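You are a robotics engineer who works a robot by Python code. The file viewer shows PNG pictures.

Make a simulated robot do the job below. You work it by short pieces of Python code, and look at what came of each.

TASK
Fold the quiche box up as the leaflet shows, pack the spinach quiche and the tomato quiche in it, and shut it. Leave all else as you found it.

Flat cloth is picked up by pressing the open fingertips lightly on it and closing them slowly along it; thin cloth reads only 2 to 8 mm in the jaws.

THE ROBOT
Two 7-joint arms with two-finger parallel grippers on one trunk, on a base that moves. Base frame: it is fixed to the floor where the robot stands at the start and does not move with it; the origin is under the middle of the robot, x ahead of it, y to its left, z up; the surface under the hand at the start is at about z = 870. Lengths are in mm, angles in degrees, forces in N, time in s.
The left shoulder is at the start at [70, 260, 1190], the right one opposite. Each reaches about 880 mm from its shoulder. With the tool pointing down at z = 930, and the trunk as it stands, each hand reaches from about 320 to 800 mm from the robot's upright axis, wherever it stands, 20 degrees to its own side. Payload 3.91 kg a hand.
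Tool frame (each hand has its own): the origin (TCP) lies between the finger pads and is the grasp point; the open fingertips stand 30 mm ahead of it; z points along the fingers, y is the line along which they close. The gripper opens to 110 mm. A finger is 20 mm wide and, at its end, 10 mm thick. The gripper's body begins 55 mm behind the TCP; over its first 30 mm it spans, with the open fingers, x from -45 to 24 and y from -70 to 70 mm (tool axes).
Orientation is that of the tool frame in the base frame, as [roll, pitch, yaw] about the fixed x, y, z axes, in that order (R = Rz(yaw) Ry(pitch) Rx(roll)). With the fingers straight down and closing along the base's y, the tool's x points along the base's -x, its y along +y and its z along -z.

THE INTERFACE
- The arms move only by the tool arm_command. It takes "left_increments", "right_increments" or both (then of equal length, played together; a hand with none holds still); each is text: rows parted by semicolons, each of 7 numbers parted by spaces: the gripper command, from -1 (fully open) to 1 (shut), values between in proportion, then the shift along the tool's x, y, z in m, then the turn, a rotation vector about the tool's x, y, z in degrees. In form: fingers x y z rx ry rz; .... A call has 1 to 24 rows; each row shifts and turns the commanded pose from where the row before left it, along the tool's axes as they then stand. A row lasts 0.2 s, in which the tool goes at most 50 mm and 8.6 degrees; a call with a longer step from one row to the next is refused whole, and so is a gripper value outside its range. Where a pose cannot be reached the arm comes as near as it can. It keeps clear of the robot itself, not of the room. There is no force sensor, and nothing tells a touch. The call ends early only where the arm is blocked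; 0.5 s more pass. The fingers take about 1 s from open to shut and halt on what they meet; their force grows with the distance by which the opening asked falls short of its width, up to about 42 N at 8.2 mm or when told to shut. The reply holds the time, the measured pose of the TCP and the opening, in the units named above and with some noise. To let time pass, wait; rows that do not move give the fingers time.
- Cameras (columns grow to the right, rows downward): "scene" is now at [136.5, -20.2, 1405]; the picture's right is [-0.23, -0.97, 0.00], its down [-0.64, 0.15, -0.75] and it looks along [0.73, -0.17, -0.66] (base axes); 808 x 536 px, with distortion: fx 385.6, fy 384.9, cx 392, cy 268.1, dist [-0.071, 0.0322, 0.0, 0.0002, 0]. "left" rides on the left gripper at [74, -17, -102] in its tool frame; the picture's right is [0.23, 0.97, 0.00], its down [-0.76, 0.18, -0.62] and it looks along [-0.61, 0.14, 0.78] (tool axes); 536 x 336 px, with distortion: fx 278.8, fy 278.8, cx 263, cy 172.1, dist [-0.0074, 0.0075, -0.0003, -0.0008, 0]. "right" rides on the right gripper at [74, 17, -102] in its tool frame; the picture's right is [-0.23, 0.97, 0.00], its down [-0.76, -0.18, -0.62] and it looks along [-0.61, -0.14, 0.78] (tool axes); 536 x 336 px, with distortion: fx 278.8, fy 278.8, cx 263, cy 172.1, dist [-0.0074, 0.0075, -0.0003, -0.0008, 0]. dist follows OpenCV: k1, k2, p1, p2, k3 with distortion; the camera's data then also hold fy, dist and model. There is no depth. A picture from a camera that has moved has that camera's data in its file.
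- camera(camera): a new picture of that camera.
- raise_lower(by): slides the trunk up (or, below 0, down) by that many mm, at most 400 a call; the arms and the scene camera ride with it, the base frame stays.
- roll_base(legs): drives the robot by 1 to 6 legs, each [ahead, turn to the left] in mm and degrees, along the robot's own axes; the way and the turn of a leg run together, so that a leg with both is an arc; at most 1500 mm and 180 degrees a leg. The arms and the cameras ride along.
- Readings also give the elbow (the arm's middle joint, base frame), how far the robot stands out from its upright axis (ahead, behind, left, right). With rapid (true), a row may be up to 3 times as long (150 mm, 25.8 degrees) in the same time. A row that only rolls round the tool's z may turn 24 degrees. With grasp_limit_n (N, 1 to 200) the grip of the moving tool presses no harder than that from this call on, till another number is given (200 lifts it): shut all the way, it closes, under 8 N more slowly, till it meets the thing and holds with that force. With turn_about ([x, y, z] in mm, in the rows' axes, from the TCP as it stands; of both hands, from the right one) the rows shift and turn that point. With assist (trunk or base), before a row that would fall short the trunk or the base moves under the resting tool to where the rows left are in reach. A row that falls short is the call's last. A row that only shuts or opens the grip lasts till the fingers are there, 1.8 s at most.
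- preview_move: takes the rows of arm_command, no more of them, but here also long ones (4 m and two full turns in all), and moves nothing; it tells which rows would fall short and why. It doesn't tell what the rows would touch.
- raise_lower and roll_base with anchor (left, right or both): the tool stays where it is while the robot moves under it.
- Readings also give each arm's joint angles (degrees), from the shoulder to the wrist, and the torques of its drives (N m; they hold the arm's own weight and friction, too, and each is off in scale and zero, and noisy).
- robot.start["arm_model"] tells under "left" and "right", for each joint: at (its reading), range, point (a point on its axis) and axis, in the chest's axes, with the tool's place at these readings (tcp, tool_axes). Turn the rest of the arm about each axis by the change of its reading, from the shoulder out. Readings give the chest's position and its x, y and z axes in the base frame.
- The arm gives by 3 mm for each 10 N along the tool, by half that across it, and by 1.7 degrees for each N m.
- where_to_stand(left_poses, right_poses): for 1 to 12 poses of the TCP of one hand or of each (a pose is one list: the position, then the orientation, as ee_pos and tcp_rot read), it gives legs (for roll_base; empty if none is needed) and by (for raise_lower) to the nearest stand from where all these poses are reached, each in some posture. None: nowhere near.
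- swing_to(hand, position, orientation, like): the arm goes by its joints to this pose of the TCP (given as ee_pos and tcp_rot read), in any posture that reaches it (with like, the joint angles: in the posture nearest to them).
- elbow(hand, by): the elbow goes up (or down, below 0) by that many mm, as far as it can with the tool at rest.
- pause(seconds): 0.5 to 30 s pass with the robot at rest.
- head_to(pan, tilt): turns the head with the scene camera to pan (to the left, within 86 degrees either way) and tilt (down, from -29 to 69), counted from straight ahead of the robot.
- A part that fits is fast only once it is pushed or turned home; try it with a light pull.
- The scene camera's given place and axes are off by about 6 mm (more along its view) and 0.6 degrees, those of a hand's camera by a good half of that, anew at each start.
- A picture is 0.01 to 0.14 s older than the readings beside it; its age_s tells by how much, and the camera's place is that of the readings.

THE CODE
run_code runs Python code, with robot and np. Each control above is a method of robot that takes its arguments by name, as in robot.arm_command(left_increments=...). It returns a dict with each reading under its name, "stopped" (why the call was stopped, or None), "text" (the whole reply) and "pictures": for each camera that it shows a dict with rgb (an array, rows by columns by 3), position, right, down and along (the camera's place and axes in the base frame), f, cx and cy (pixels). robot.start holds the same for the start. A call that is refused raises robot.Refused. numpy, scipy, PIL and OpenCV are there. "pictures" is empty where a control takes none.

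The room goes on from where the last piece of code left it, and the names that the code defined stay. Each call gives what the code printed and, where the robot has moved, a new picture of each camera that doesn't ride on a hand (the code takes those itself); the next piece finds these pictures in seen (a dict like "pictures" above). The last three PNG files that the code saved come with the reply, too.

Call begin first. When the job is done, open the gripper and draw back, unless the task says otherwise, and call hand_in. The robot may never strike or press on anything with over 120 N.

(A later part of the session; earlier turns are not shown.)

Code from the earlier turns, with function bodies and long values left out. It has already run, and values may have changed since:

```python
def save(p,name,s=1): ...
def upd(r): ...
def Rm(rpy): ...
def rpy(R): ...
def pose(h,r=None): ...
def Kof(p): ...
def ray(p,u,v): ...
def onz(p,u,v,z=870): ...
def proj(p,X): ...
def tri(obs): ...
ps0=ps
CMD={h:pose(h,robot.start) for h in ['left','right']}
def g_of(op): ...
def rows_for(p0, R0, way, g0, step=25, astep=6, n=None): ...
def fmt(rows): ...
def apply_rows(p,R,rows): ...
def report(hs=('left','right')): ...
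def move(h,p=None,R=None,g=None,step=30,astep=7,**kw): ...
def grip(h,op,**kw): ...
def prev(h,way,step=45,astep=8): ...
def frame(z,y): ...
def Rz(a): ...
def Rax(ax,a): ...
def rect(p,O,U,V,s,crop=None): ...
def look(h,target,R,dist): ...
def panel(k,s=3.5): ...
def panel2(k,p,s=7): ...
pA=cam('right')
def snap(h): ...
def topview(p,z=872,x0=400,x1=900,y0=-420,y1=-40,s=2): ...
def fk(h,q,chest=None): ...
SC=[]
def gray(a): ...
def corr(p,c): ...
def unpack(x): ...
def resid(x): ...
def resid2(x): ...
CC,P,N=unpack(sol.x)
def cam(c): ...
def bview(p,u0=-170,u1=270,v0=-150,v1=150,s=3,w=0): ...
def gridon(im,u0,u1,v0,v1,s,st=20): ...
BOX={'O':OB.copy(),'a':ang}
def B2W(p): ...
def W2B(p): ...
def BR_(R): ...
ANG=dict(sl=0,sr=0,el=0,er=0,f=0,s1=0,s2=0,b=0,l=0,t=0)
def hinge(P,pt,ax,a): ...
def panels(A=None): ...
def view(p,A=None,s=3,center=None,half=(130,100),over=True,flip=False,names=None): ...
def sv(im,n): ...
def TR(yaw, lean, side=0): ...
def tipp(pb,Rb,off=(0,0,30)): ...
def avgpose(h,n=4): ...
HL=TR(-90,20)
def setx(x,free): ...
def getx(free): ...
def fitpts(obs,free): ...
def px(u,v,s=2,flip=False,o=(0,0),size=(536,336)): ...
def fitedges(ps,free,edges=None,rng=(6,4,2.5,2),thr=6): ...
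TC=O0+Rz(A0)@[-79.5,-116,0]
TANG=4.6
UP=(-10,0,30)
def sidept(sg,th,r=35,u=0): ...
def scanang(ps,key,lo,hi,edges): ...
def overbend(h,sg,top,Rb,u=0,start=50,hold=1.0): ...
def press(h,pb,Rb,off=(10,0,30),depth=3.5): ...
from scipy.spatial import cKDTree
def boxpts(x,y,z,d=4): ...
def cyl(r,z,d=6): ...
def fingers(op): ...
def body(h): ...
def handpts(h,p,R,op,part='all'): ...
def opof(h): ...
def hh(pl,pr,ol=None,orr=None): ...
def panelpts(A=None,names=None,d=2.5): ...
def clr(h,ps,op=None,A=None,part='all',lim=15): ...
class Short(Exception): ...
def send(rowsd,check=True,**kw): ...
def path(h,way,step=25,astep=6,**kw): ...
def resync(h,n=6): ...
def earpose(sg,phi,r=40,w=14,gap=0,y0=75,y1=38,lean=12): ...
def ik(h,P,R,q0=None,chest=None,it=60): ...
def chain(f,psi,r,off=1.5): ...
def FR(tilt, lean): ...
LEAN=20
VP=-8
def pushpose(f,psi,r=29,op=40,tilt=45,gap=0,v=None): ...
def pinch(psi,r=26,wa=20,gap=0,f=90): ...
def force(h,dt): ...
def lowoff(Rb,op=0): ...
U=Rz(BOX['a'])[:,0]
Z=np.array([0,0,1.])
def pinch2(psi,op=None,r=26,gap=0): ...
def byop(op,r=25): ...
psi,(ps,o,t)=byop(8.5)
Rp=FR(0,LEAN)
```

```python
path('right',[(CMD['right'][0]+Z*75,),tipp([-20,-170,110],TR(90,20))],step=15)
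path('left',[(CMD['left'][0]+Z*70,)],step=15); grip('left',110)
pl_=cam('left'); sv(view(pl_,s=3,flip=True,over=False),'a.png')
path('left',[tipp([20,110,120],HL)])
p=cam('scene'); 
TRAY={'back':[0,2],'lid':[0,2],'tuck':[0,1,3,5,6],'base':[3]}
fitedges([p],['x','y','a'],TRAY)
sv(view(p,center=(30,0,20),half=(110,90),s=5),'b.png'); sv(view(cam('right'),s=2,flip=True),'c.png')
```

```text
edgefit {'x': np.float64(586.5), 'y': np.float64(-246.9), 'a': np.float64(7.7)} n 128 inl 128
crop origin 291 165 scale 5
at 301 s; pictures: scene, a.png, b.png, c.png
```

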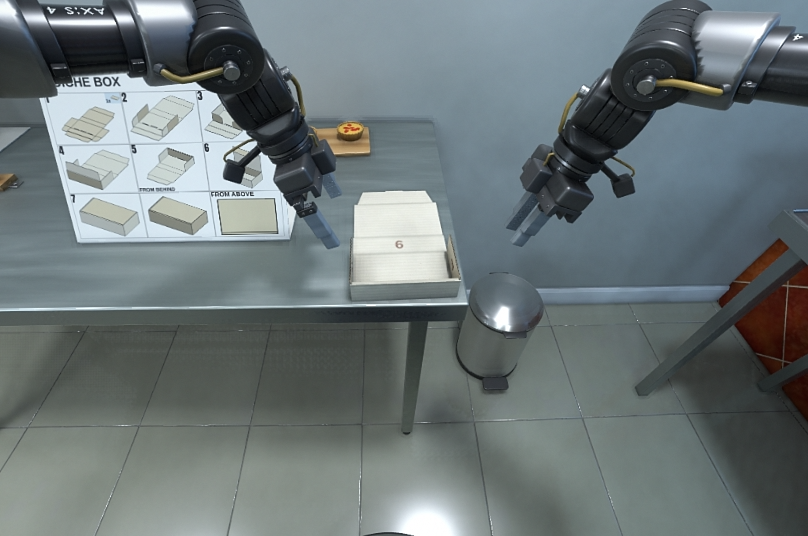

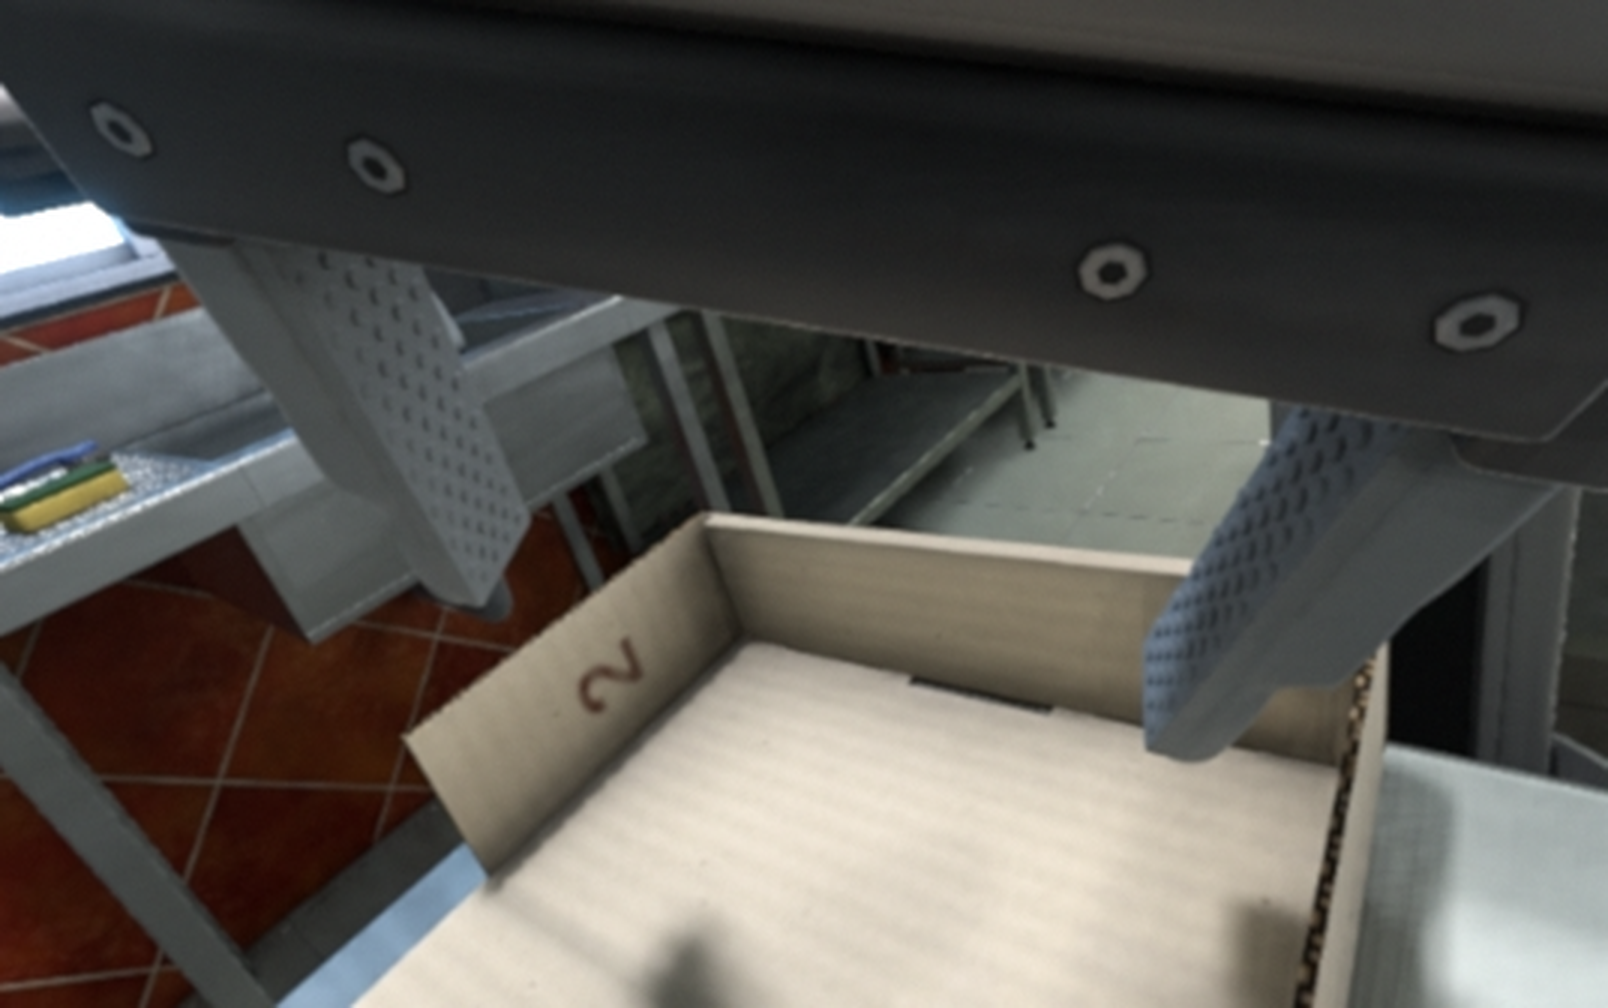

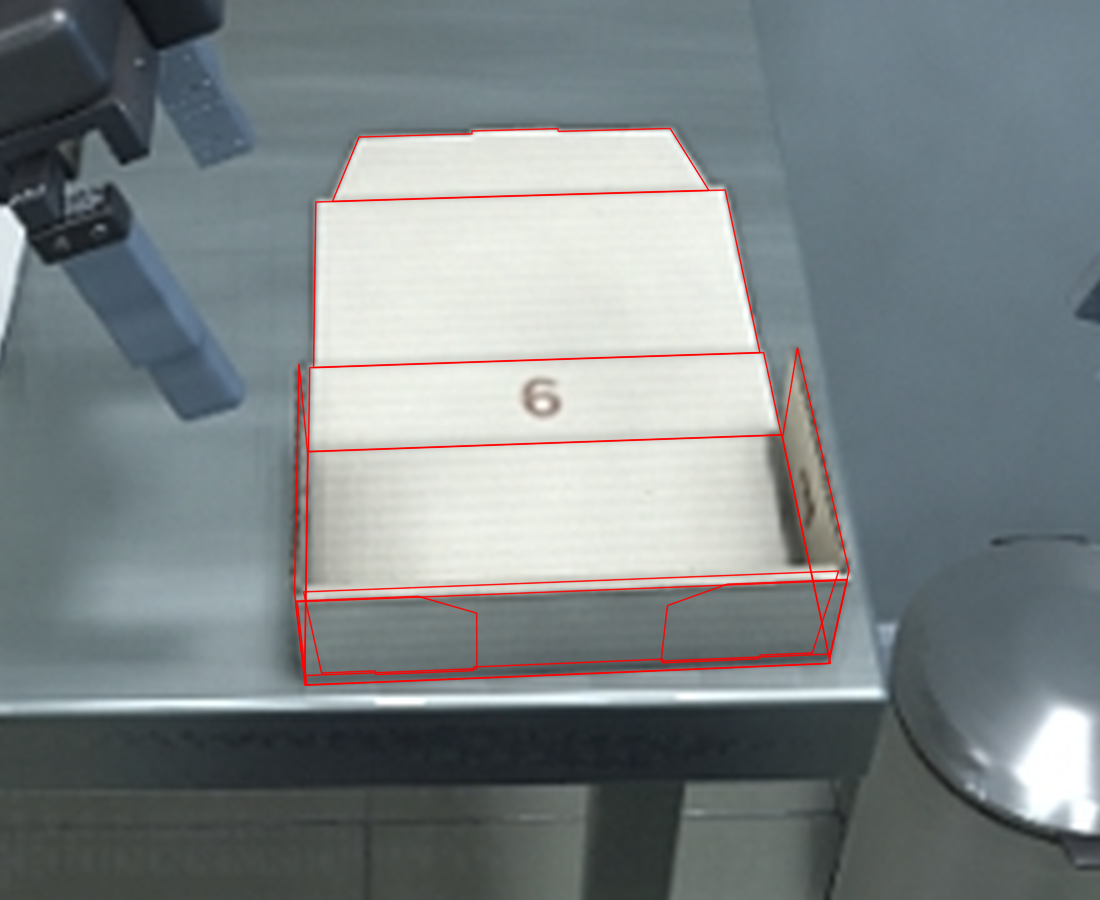

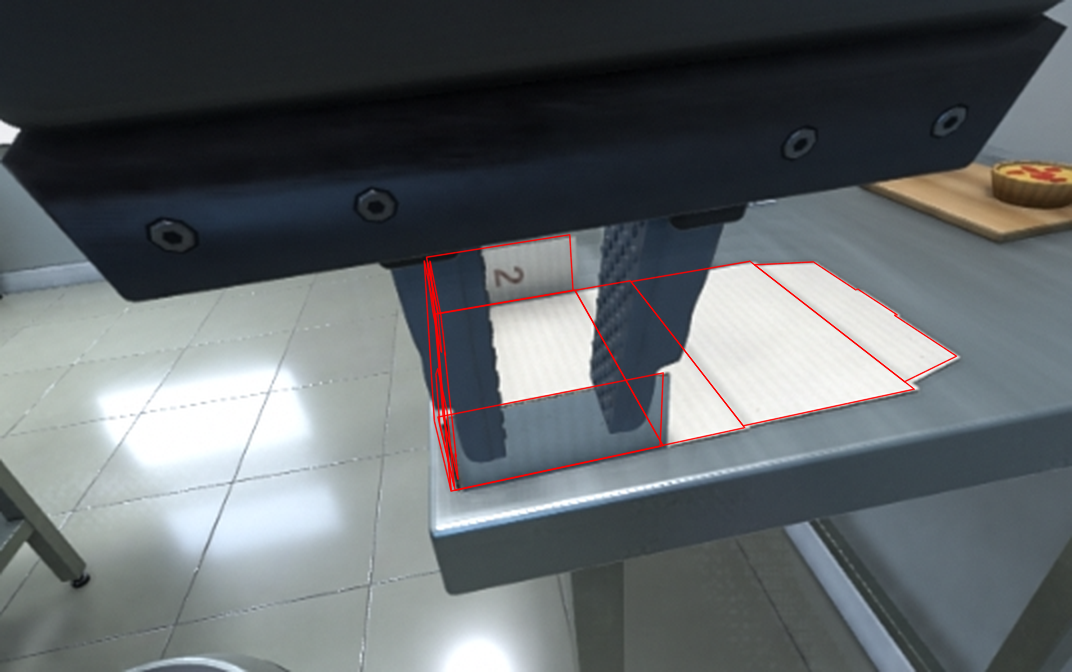

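```python
grip('left',30); path('left',[tipp([-50,40,130],TR(-90,5))])
p=cam('scene'); sv(view(p,s=3,over=False)[150:800,450:1450],'a.png')
pA_=corr(pA,CC['right'])
for k,(u,v) in {'plate far':(302,182),'plate near':(291,239),'leafBL':(78,243)}.items(): print(k,onz(p,u,v,872))
q0=corr(ps0,CC['scene']); 
for k,(u,v) in {'TR':((592/2,279/2),(276,70))}.items(): print(k,tri([(q0,*u),(SC[0] if 0 else corr(SC[0],CC['scene']),*v)]))
def quad(a,b,c,d,n=60):
    a,b,c,d=map(lambda x:np.array(x,float),(a,b,c,d)); s,t=np.meshgrid(np.linspace(0,1,n),np.linspace(0,1,n)); s=s.ravel()[:,None];t=t.ravel()[:,None]
    return (a*(1-s)+b*s)*(1-t)+(d*(1-s)+c*s)*t
```

```text
plate far [844.2  -5.4 872. ]
plate near [660.  -27.5 872. ]
leafBL [614.9 390.3 872. ]
TR (array([ 807. ,  -10.9, 1132.4]), [0.13047189770312914, 0.13047189770306458])
at 304 s; pictures: scene, a.png
```

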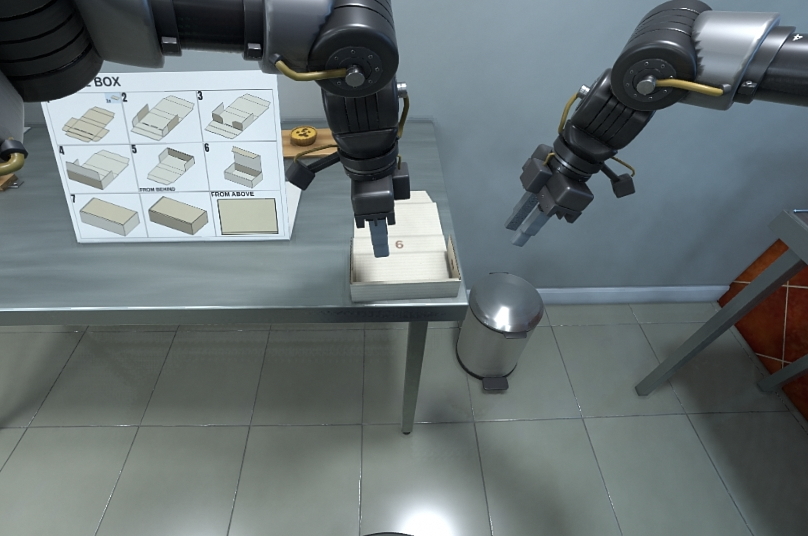

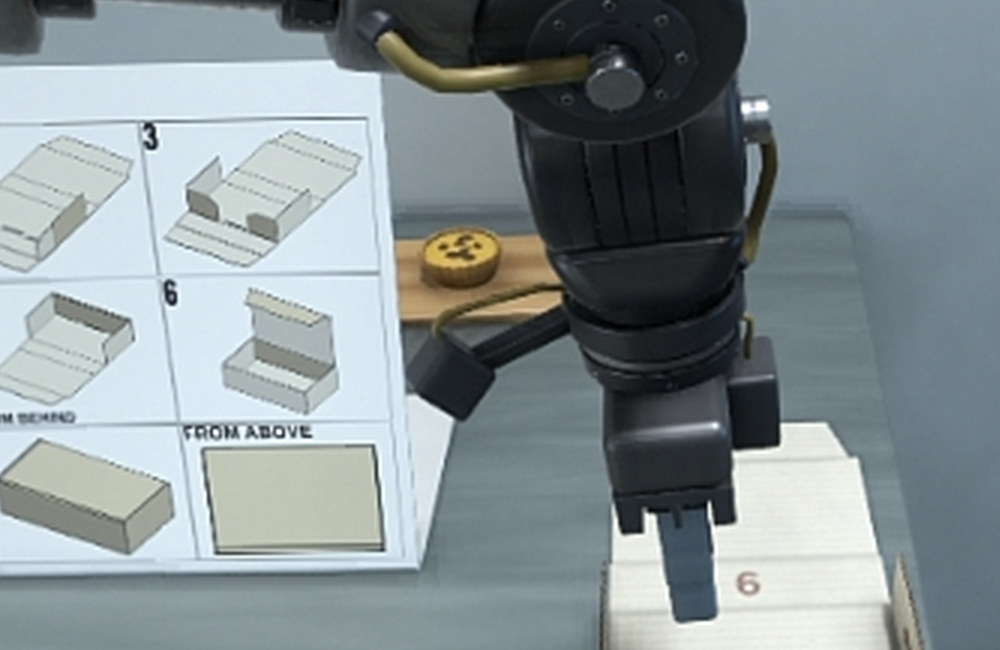

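```python
LEAF=np.vstack([quad((660,-27.5,872),(615,392,872),(762,409,1133),(807,-11,1133),90),quad((660,-27.5,872),(615,392,872),(799,412,872),(844,-5,872),50)]); TLEAF=cKDTree(LEAF)
def T2W(x,y,z=872): 
    q=TC+Rz(TANG)@[x,y,0]; q[2]=z; return q
def W2T(p): return (np.array(p,float)-TC)@Rz(TANG)
def slide_plan(Ot,at,n=12):
    O1,a1=BOX['O'].copy(),BOX['a']
    return [(O1+(Ot-O1)*t,a1+(at-a1)*t) for t in np.linspace(0,1,n+1)[1:]]
GP=[-52,0,12]; GRot=TR(-90,0)
plan=slide_plan(T2W(100,206),TANG-90,16)
keep=(BOX['O'].copy(),BOX['a']); way=[]
for O,a in plan:
    BOX['O'],BOX['a']=O,a
    ps=tipp(GP,GRot); way.append((ps[0]+[0,0,1],ps[1]))
    Pn=np.vstack(list(panelpts(d=8).values()))
    print(round(a),'leaf-box',TLEAF.query(Pn)[0].min().round(),'leaf-hand',TLEAF.query(handpts('left',*ps,6))[0].min().round(),'min table y',W2T(Pn)[:,1].min().round(),'min x',W2T(Pn)[:,0].min().round())
BOX['O'],BOX['a']=keep
path('right',[(np.array([520,-520,1060.]),)])
print(prev('left',[tipp(GP,GRot)]+way))
```

```text
2 leaf-box 122.0 leaf-hand 213.0 min table y 19.0 min x 6.0
-4 leaf-box 123.0 leaf-hand 199.0 min table y 5.0 min x -0.0
-10 leaf-box 121.0 leaf-hand 185.0 min table y -7.0 min x -5.0
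-16 leaf-box 116.0 leaf-hand 171.0 min table y -18.0 min x -10.0
-21 leaf-box 110.0 leaf-hand 157.0 min table y -29.0 min x -14.0
-27 leaf-box 102.0 leaf-hand 144.0 min table y -42.0 min x -17.0
-33 leaf-box 91.0 leaf-hand 132.0 min table y -52.0 min x -18.0
-39 leaf-box 80.0 leaf-hand 120.0 min table y -60.0 min x -19.0
-45 leaf-box 70.0 leaf-hand 109.0 min table y -66.0 min x -19.0
-50 leaf-box 62.0 leaf-hand 99.0 min table y -70.0 min x -18.0
-56 leaf-box 57.0 leaf-hand 88.0 min table y -71.0 min x -16.0
-62 leaf-box 55.0 leaf-hand 77.0 min table y -69.0 min x -12.0
-68 leaf-box 56.0 leaf-hand 66.0 min table y -66.0 min x -8.0
-74 leaf-box 58.0 leaf-hand 56.0 min table y -59.0 min x -3.0
-80 leaf-box 60.0 leaf-hand 47.0 min table y -50.0 min x 4.0
-85 leaf-box 62.0 leaf-hand 42.0 min table y -40.0 min x 11.0
every row is in reach
at 306 s; pictures: scene
```

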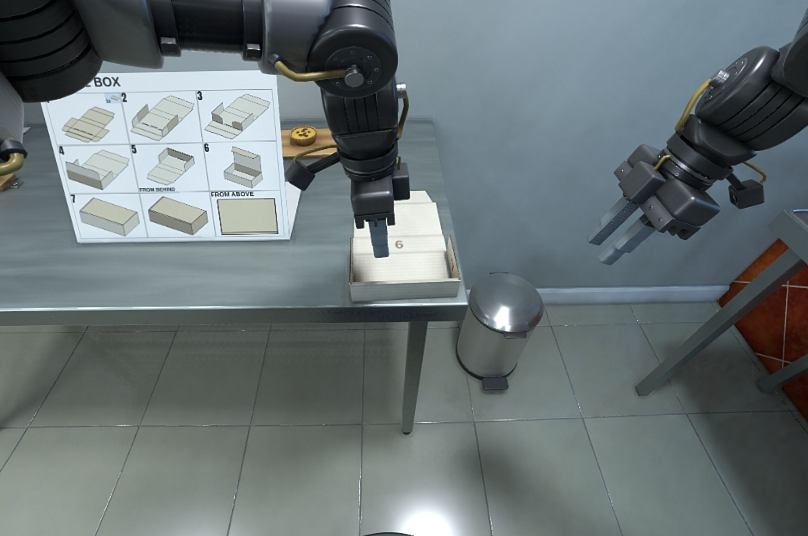

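```python
GP=[-51,0,12]
path('left',[tipp([-51,0,70],GRot),tipp(GP,GRot)],step=15); report(['left'])
grip('left',12); grip('left',2); upd(robot.pause(seconds=.5)); report(['left'])
def carry(h,Ot,at,lift=1.0,n=None,step=10):
    n=n or max(2,int(abs(at-BOX['a'])/5)+1,int(np.linalg.norm(Ot-BOX['O'])/step)+1)
    pb=W2B(CMD[h][0]); Rb=Rz(-BOX['a'])@CMD[h][1]; way=[]
    for O,a in slide_plan(Ot,at,n): way.append((O+Rz(a)@pb+[0,0,lift],Rz(a)@Rb))
    way.append((way[-1][0]-[0,0,lift],way[-1][1]))
    path(h,way,step=15,astep=7); BOX['O'],BOX['a']=np.array(Ot,float),at
carry('left',T2W(100,206),TANG-90); report(['left'])
p=cam('scene'); fitedges([p],['x','y','a'],TRAY); print(W2T(BOX['O']))
sv(view(p,center=(90,0,20),half=(150,100),s=4),'a.png')
```

```text
left pos [ 536.8 -255.9  912.7] rot [-179.9    0.3   97.7] open 29.7 err [ 0.9 -2.2 -1.3] aerr 0.3 J [ 103.   -9. -117.   75.  -64.   20.   89.]
left pos [ 535.8 -257.3  912. ] rot [179.9  -0.3  97.8] open 5.6 err [-0.1 -3.6 -2. ] aerr 0.3 J [ 103.   -9. -118.   75.  -65.   20.   89.]
left pos [611.8 -98.3 913.2] rot [-179.9   -0.3    4.4] open 5.6 err [-0.9 -2.1 -0.8] aerr 0.4 J [ 104.    4. -127.   69.  -60.   26.  -24.]
edgefit {'x': np.float64(619.3), 'y': np.float64(-149.3), 'a': np.float64(-85.8)} n 107 inl 104
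[102.3 203.5   0. ]
crop origin 249 149 scale 4
at 314 s; pictures: scene, a.png
```

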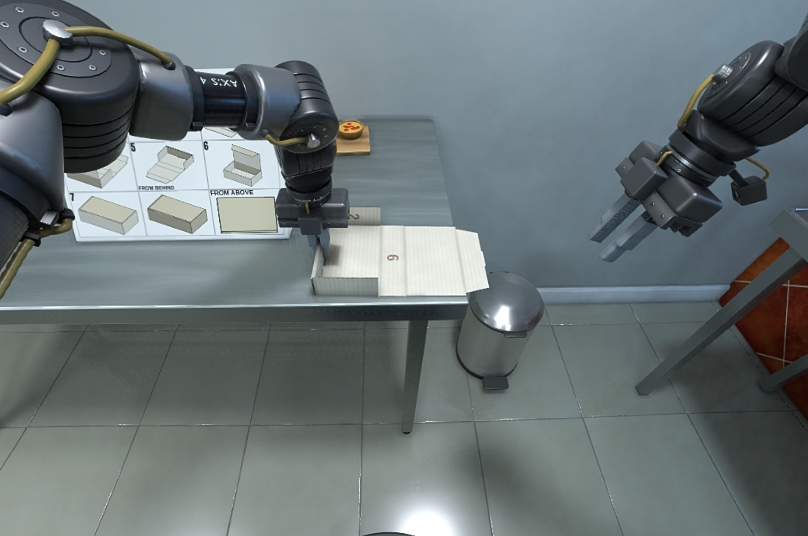

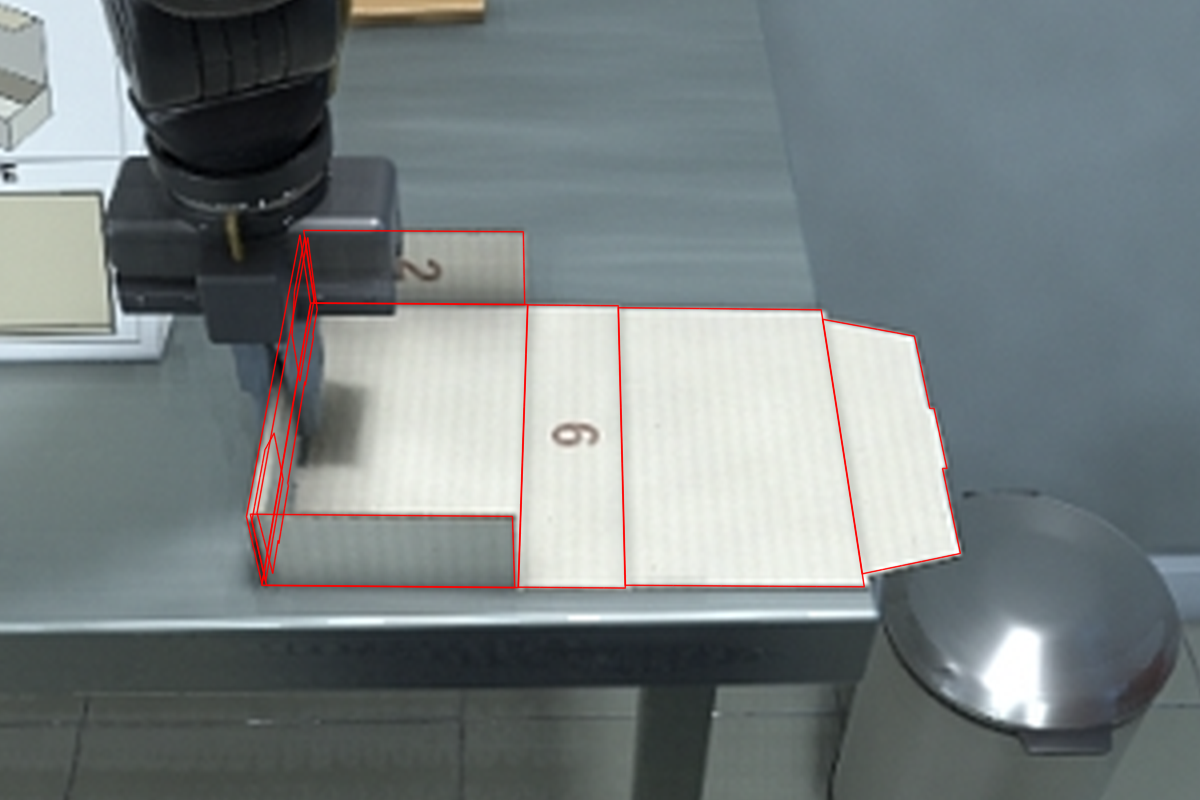

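```python
U=Rz(BOX['a'])[:,0]; V=Rz(BOX['a'])[:,1]
grip('left',30); path('left',[(CMD['left'][0]+Z*65,)],step=15)
H0=TR(0,25); P180=TR(180,45); P180b=TR(180,35)
path('left',[(*tipp([145,0,75],H0,(10,0,30)),g_of(55)),tipp([145,0,10],H0,(10,0,30))],step=25); press('left',[145,0],H0,depth=4.5)
p=cam('scene'); fitedges([p],['x','y','a'],{'lid':[2],'tuck':[0,1,3,5,6],'sider':[1,2],'base':[2]})
def tuckpt(th,r=33):
    t=np.radians(th); return [200+r*np.cos(t)+np.sin(t),0,-1+r*np.sin(t)-np.cos(t)]
path('right',[(*tipp([280,0,30],P180,UP),g_of(20))]); grip('right',20)
print(hh(CMD['left'],tipp(tuckpt(125),P180b,UP)),clr('right',tipp([231,0,-19],P180,UP)))
path('right',[tipp([262,0,-19],P180,UP),tipp([231,0,-19],P180,UP)],step=12)
path('right',[tipp(tuckpt(t),P180,UP) for t in range(-20,61,8)]+[tipp(tuckpt(t),P180b,UP) for t in range(68,101,8)],step=10); report()
p=cam('scene'); scanang([p],'t',80,120,{'tuck':[0,1,3,5,6]}); sv(view(p,center=(170,0,20),half=(110,80),s=5),'a.png')
def tuckrest():
    path('right',[tipp(tuckpt(t),P180b,UP) for t in range(90,39,-10)],step=10); upd(robot.pause(seconds=1))
    p=cam('scene'); scanang([p],'t',40,120,{'tuck':[0,1,3,5,6]}); sv(view(p,center=(170,0,20),half=(110,80),s=5),'b.png')
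tuckrest()
```

```text
left free err [-0.  -3.4 -1.5] pressed err [ 0.3 -2.   3.1] dtorque [-4.7 -0.  -1.6 -0.2 -0.7 -0.6 -0. ]
edgefit {'x': np.float64(618.2), 'y': np.float64(-149.6), 'a': np.float64(-85.4)} n 112 inl 80
27.0 {'tuck': 3.0}
left pos [ 629.8 -292.   903.5] rot [179.9  25.1  93.9] open 55.0 err [ 0.1 -1.7  3.1] aerr 0.3 J [ 88.  -6. -96.  46. -64.  18.  55.]
right pos [ 635.3 -370.7  921.4] rot [-179.8   34.8  -85.3] open 20.2 err [-0.8 -1.2 -1.1] aerr 0.3 J [  93.   29. -106.   75.  -48.   28.   55.]
t 119.0 score 324 median 187
crop origin 333 171 scale 5
t 63.0 score 462 median 155
crop origin 333 171 scale 5
at 335 s; pictures: scene, a.png, b.png
```

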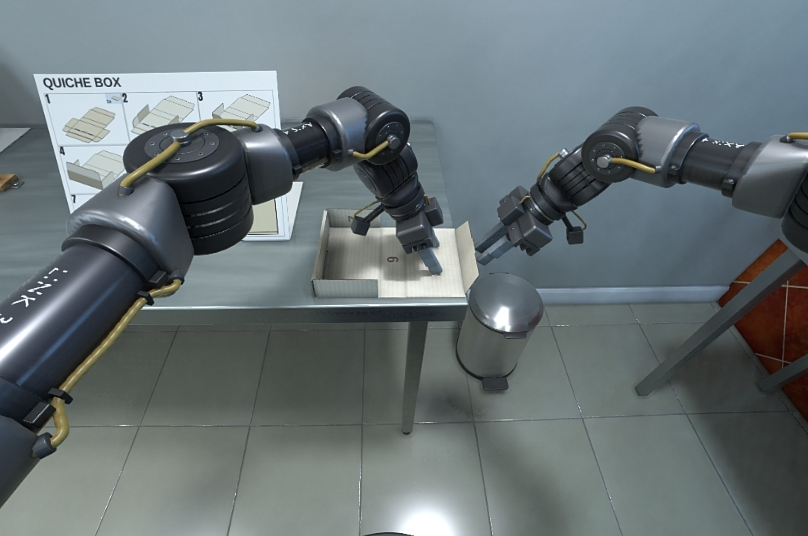

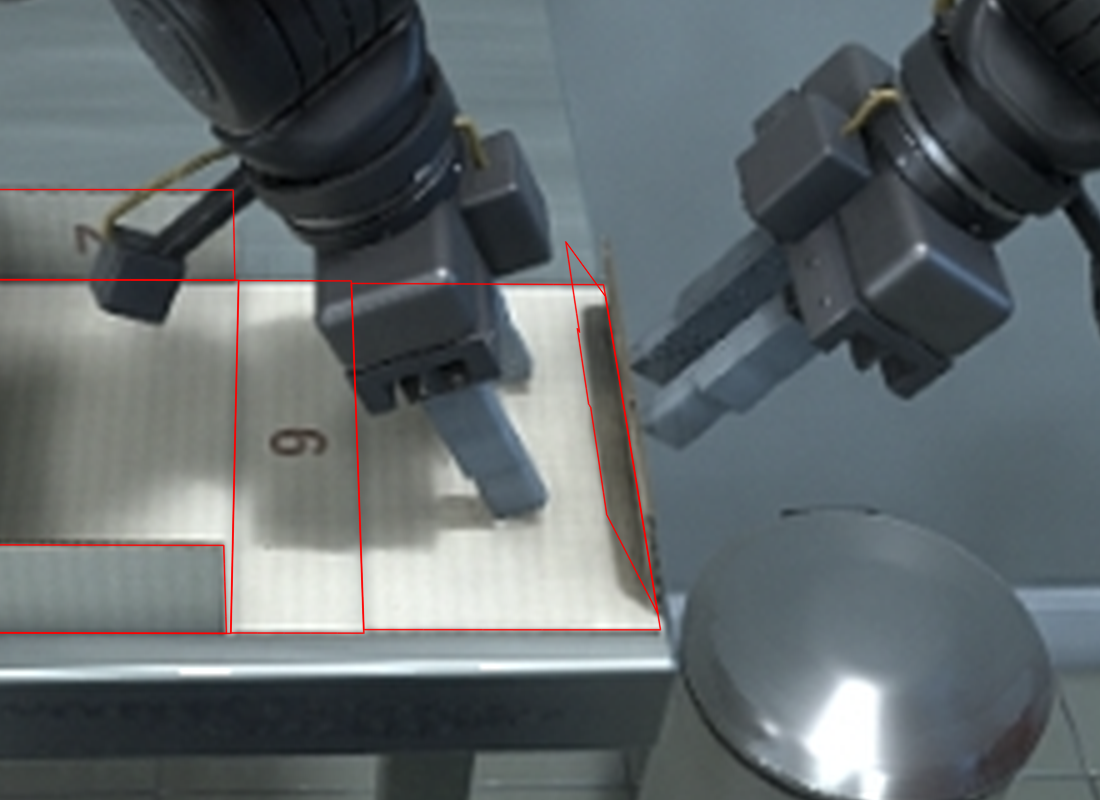

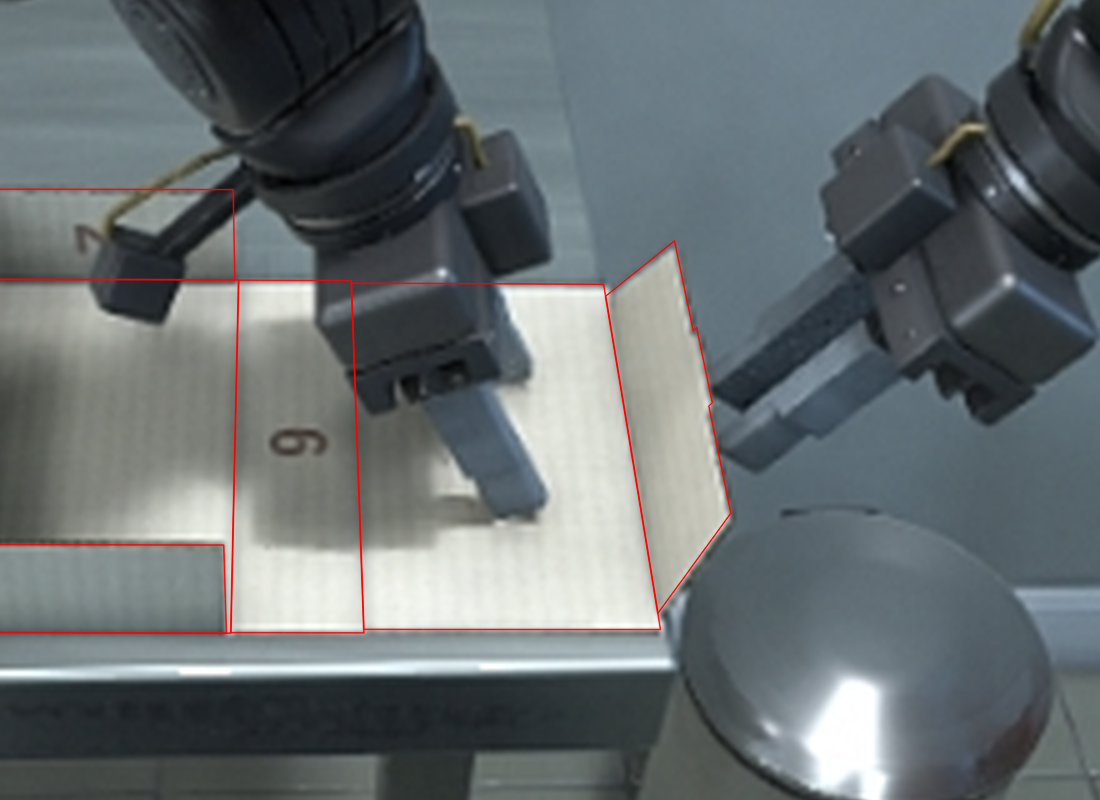

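```python
def tuckto(top): path('right',[tipp(tuckpt(t),P180b,UP) for t in list(np.arange(50,top,10))+[top]],step=10)
_,t0=avgpose('right',6)
tuckto(100); _,t1=avgpose('right',6); print('force',force('right',t1-t0),(t1-t0).round(2)); upd(robot.pause(seconds=30)); _,t2=avgpose('right',6); print('force',force('right',t2-t0),(t2-t0).round(2))
tuckrest(); upd(robot.pause(seconds=15)); scanang([cam('scene')],'t',40,120,{'tuck':[0,1,3,5,6]})
for i in range(3):
    tuckto(100); tuckrest()
```

```text
force [-1.2  1.6 -0.3] [-0.5 -1.   0.2  0.9  0.1  0.2 -0. ]
force [-0.7  1.2 -0.1] [-0.2 -0.8  0.2  0.6  0.1  0.1  0. ]
t 105.0 score 376 median 159
crop origin 333 172 scale 5
t 105.0 score 377 median 158
t 105.0 score 385 median 162
crop origin 333 172 scale 5
t 105.0 score 376 median 159
crop origin 333 174 scale 5
t 105.0 score 372 median 158
crop origin 333 174 scale 5
at 407 s; pictures: scene, b.png
```

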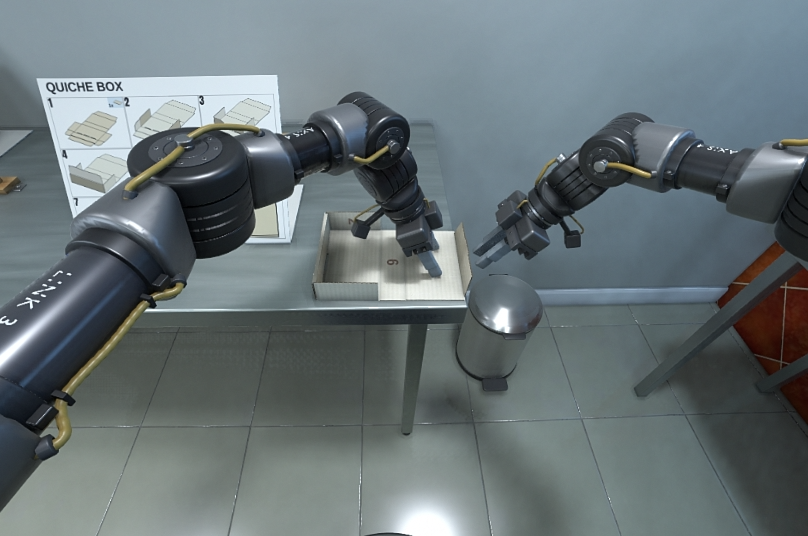

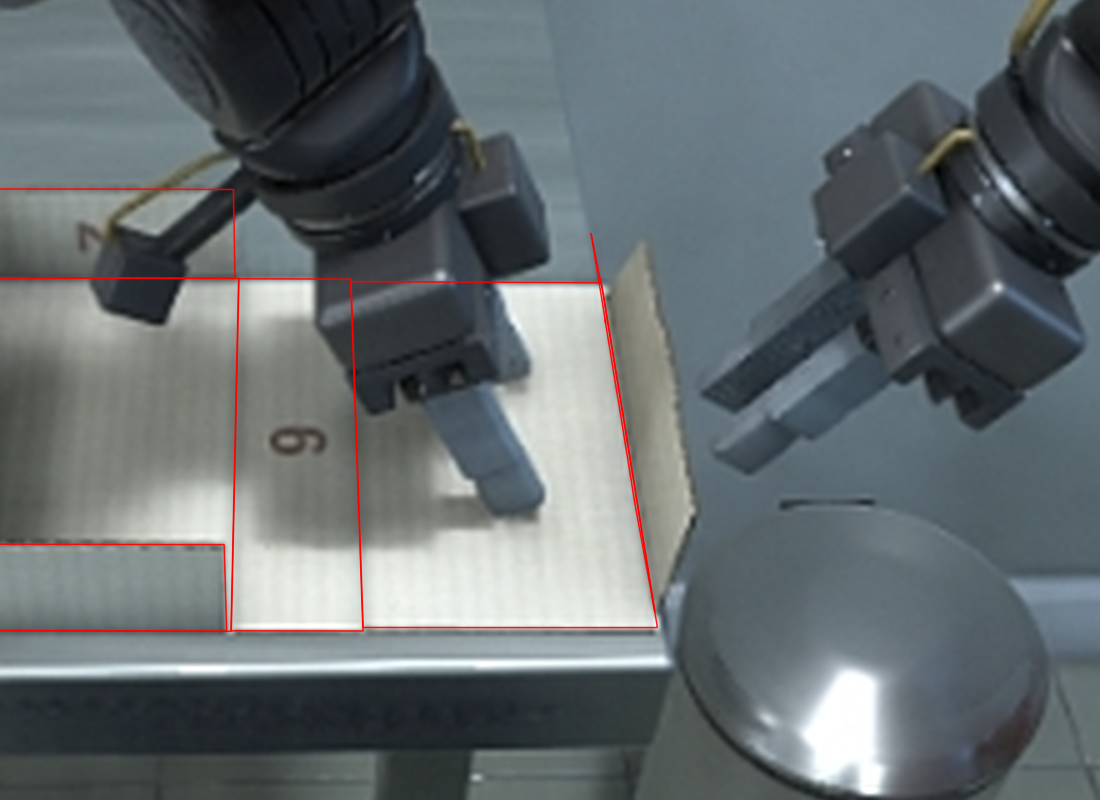

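```python
p=cam('scene'); fitpts([(p,'tuck',1,px(643,241,5,False,(333,174))),(p,'tuck',6,px(694,514,5,False,(333,174)))],['t'])
def tuckrest(hi=97):
    path('right',[tipp(tuckpt(t),P180b,UP) for t in range(90,39,-10)],step=10); upd(robot.pause(seconds=1))
    p=cam('scene'); scanang([p],'t',40,hi,{'tuck':[0,1,3,5,6]}); sv(view(p,center=(170,0,20),half=(110,80),s=5),'b.png')
scanang([p],'t',40,97,{'tuck':[0,1,3,5,6]})
upd(robot.pause(seconds=30)); scanang([cam('scene')],'t',40,97,{'tuck':[0,1,3,5,6]})
tuckto(100); upd(robot.pause(seconds=30)); upd(robot.pause(seconds=30)); tuckrest()
```

```text
fit {'t': np.float64(78.6)} res [ 0.1 -1.8  0.2 -1.9]
t 79.0 score 361 median 111
t 79.0 score 364 median 113
t 79.0 score 362 median 106
crop origin 333 174 scale 5
at 501 s; pictures: scene, b.png
```

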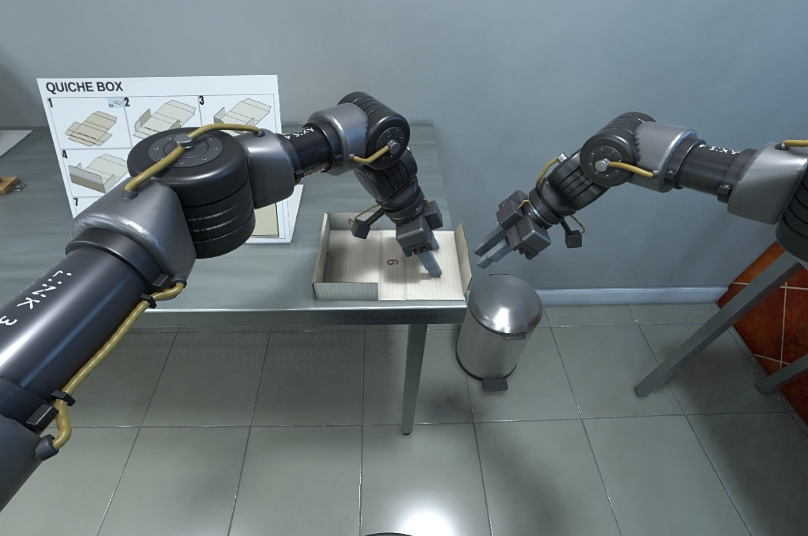

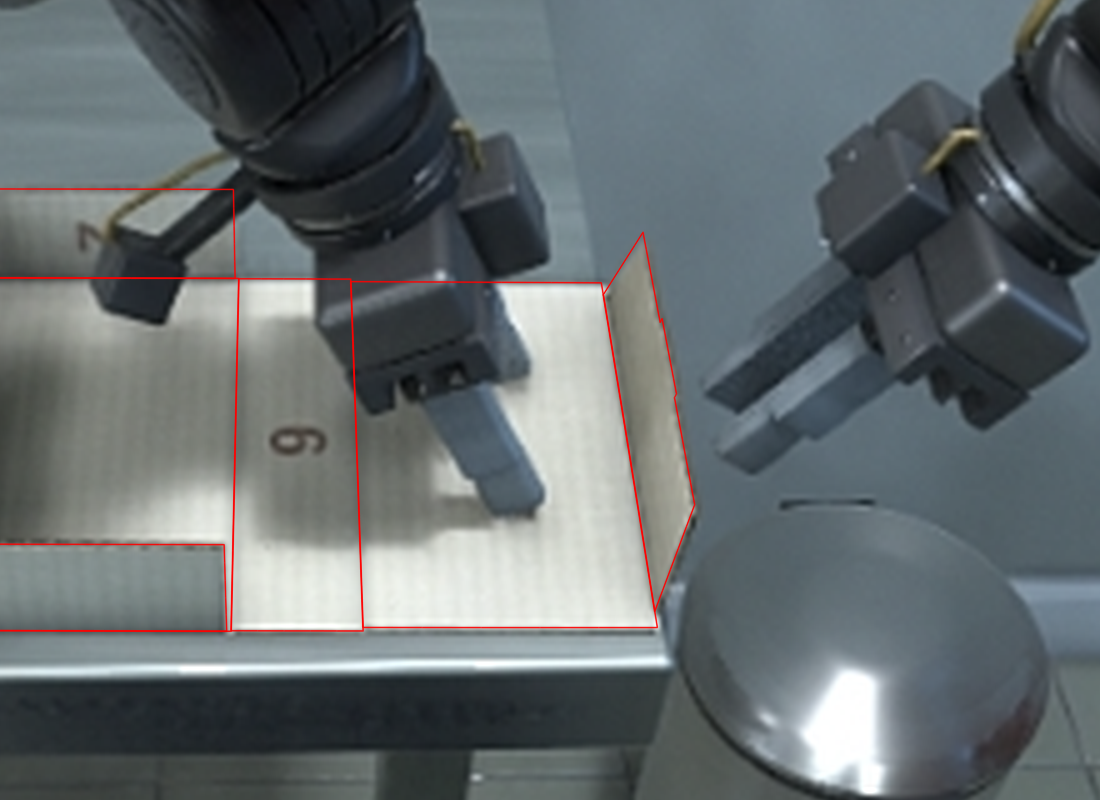

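```python
path('right',[tipp([290,0,60],P180b,UP),(np.array([560,-600,960.]),)])
H0=TR(0,28)
print(clr('left',tipp([-8,0,0],H0,(10,0,30)),lim=25),TLEAF.query(handpts('left',*tipp([-8,0,0],H0,(10,0,30)),55))[0].min(),TLEAF.query(handpts('left',*tipp([-8,0,65],H0,(10,0,30)),55))[0].min())
```

```text
{'base': 0.9, 'earl': 20.1, 'earr': 20.1, 'inner': 16.4, 'front': 20.0, 'table': 2.0} 53.70964058791656 77.60768934676415
at 504 s; pictures: scene
```

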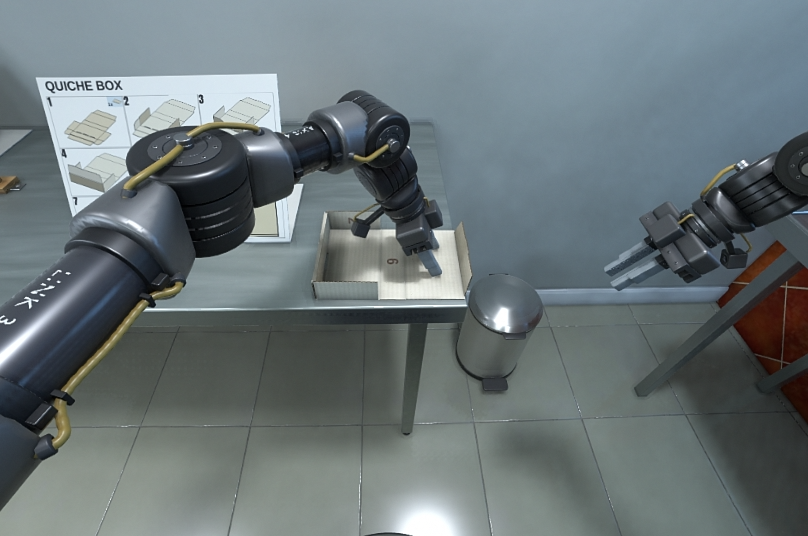

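```python
path('left',[(CMD['left'][0]+Z*30,),tipp([-14,0,30],H0,(10,0,30)),tipp([-14,0,10],H0,(10,0,30))],step=20); press('left',[-14,0],H0,depth=4.0)
d=U*100; move('left',CMD['left'][0]+d,step=3); BOX['O']+=d*.88
p=cam('scene'); TR2={'back':[0,2],'lid':[0,2],'sider':[1,2],'sidel':[1,2],'base':[2]}
fitedges([p],['x','y','a'],TR2,rng=(9,6,4,2.5,2)); print(W2T(BOX['O']), W2B(pose('left')[0]+pose('left')[1]@[10,0,30]))
sv(view(p,center=(90,0,20),half=(150,100),s=4),'a.png')
```

```text
left free err [ 1.6 -0.7 -0.7] pressed err [ 1.3 -2.7  2.4] dtorque [-2.8  0.2 -1.5 -0.3 -0.3 -0.4 -0.2]
edgefit {'x': np.float64(626.1), 'y': np.float64(-241.9), 'a': np.float64(-84.1)} n 128 inl 116
[101.6 110.7   0. ] [-5.7  1.5 -0.4]
crop origin 299 153 scale 4
at 518 s; pictures: scene, a.png
```

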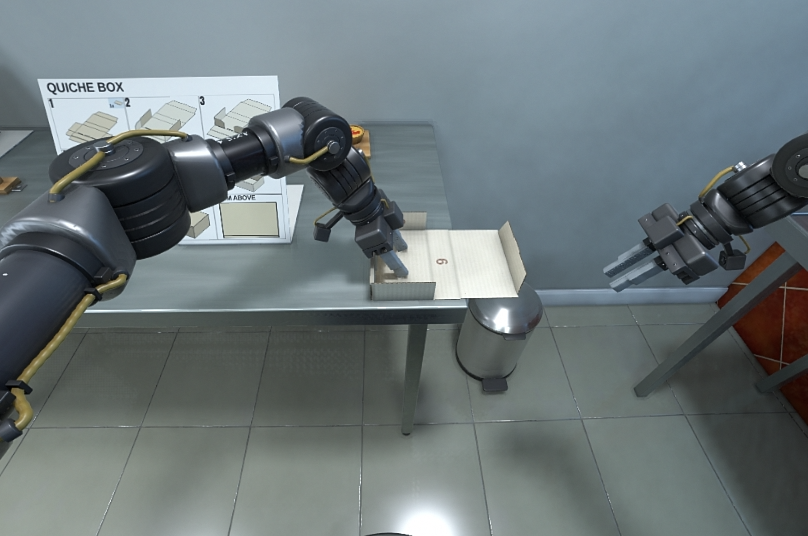

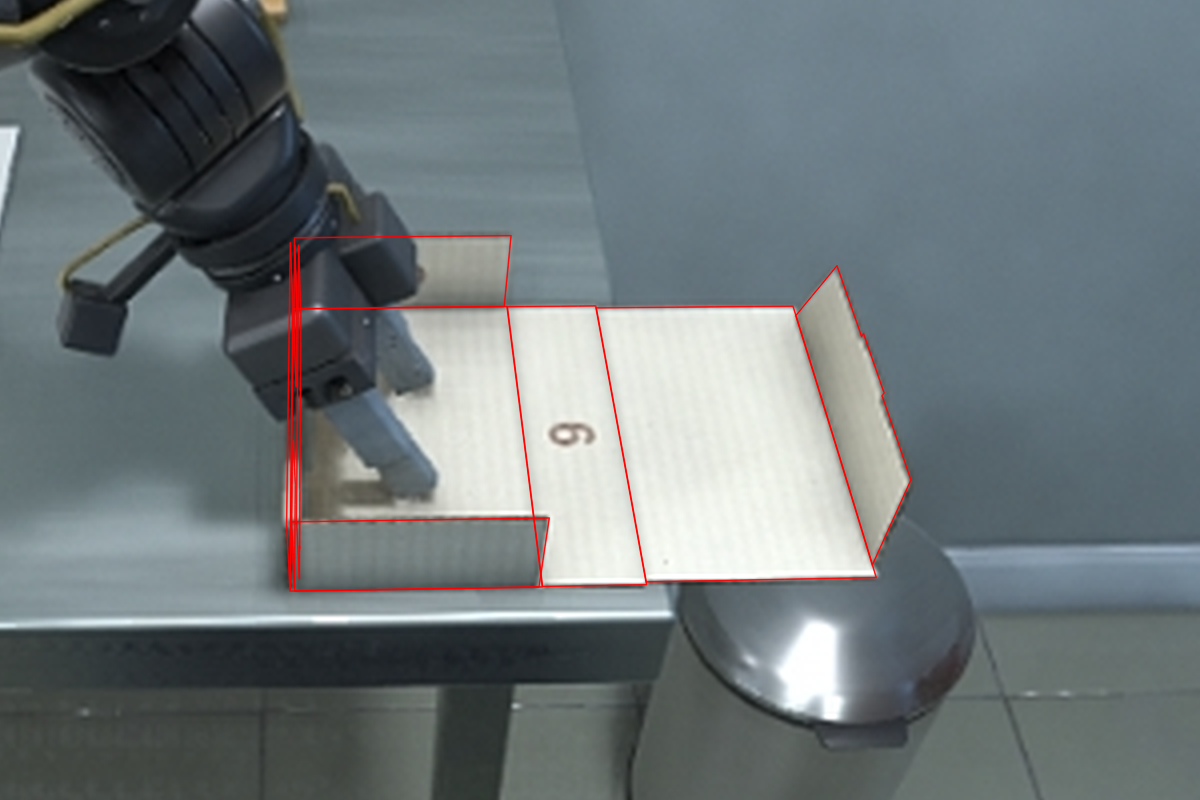

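```python
U=Rz(BOX['a'])[:,0]; V=Rz(BOX['a'])[:,1]
move('left',CMD['left'][0]-Z*1.5,step=2)
def dd(a): return np.array([np.cos(np.radians(a)),0,np.sin(np.radians(a))])
def nn(a): return np.array([np.sin(np.radians(a)),0,-np.cos(np.radians(a))])
def lidpt(b,l,r,off=1,v=0): return np.array([54,v,-1.])+45*dd(b)+r*dd(b+l)+off*nn(b+l)
def backpt(b,r=35,off=1,v=0): return np.array([54,v,-1.])+r*dd(b)+off*nn(b)
P65=TR(180,62)
print(clr('left',CMD['left'],A=dict(b=80,l=26),lim=30),clr('left',CMD['left'],A=dict(b=90,l=3),lim=40))
a1=tipp([235,0,20],P65,UP);a2=tipp([225,0,-22],P65,UP);a3=tipp([175,0,-22],P65,UP)
W1=[tipp(lidpt(b,min(b,40)*.58,76),P65,UP) for b in (0,4,8,13,18,24,30,36,42,48,54,60,66,72,78)]
print(clr('right',a1),clr('right',a3),prev('right',[a1,a2,a3,W1[5],W1[-1],tipp(backpt(40),P65,UP),tipp(backpt(90),P65,UP)]))
path('right',[a1,a2,a3],step=20); path('right',W1,step=12); report()
ANG.update(b=78,l=23); p=cam('scene'); sv(view(p,center=(60,0,60),half=(120,100),s=4),'a.png')
path('right',[tipp(lidpt(b,l,76),P65,UP) for b,l in [(68,17),(56,10),(44,3),(34,0),(24,0)]],step=15)
ANG.update(b=38,l=0); p=cam('scene'); sv(view(p,center=(60,0,60),half=(120,100),s=4),'b.png')
```

```text
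{'base': 0.2, 'sidel': 29.0, 'earl': 20.0, 'earr': 18.2, 'inner': 14.6, 'front': 18.1, 'tuck': 5.8, 'table': 0.0} {'base': 0.2, 'sidel': 29.0, 'earl': 20.0, 'sider': 30.0, 'earr': 18.2, 'inner': 14.6, 'front': 18.1, 'tuck': 26.0, 'table': 0.0}
{} {'lid': 7.8, 'tuck': 7.8} every row is in reach
left pos [ 626.4 -231.   902.7] rot [179.9  28.   94.1] open 55.0 err [ 2.4 -0.9  4.3] aerr 0.5 J [ 85.   6. -92.  58. -63.  14.  54.]
right pos [ 632.2 -322.6  993.4] rot [-179.9   61.7  -84.2] open 20.2 err [-2.2 -0.4 -1.6] aerr 0.4 J [ 83.  33. -88.  75. -40.  39.  55.]
crop origin 315 137 scale 4
crop origin 315 137 scale 4
at 531 s; pictures: scene, a.png, b.png
```

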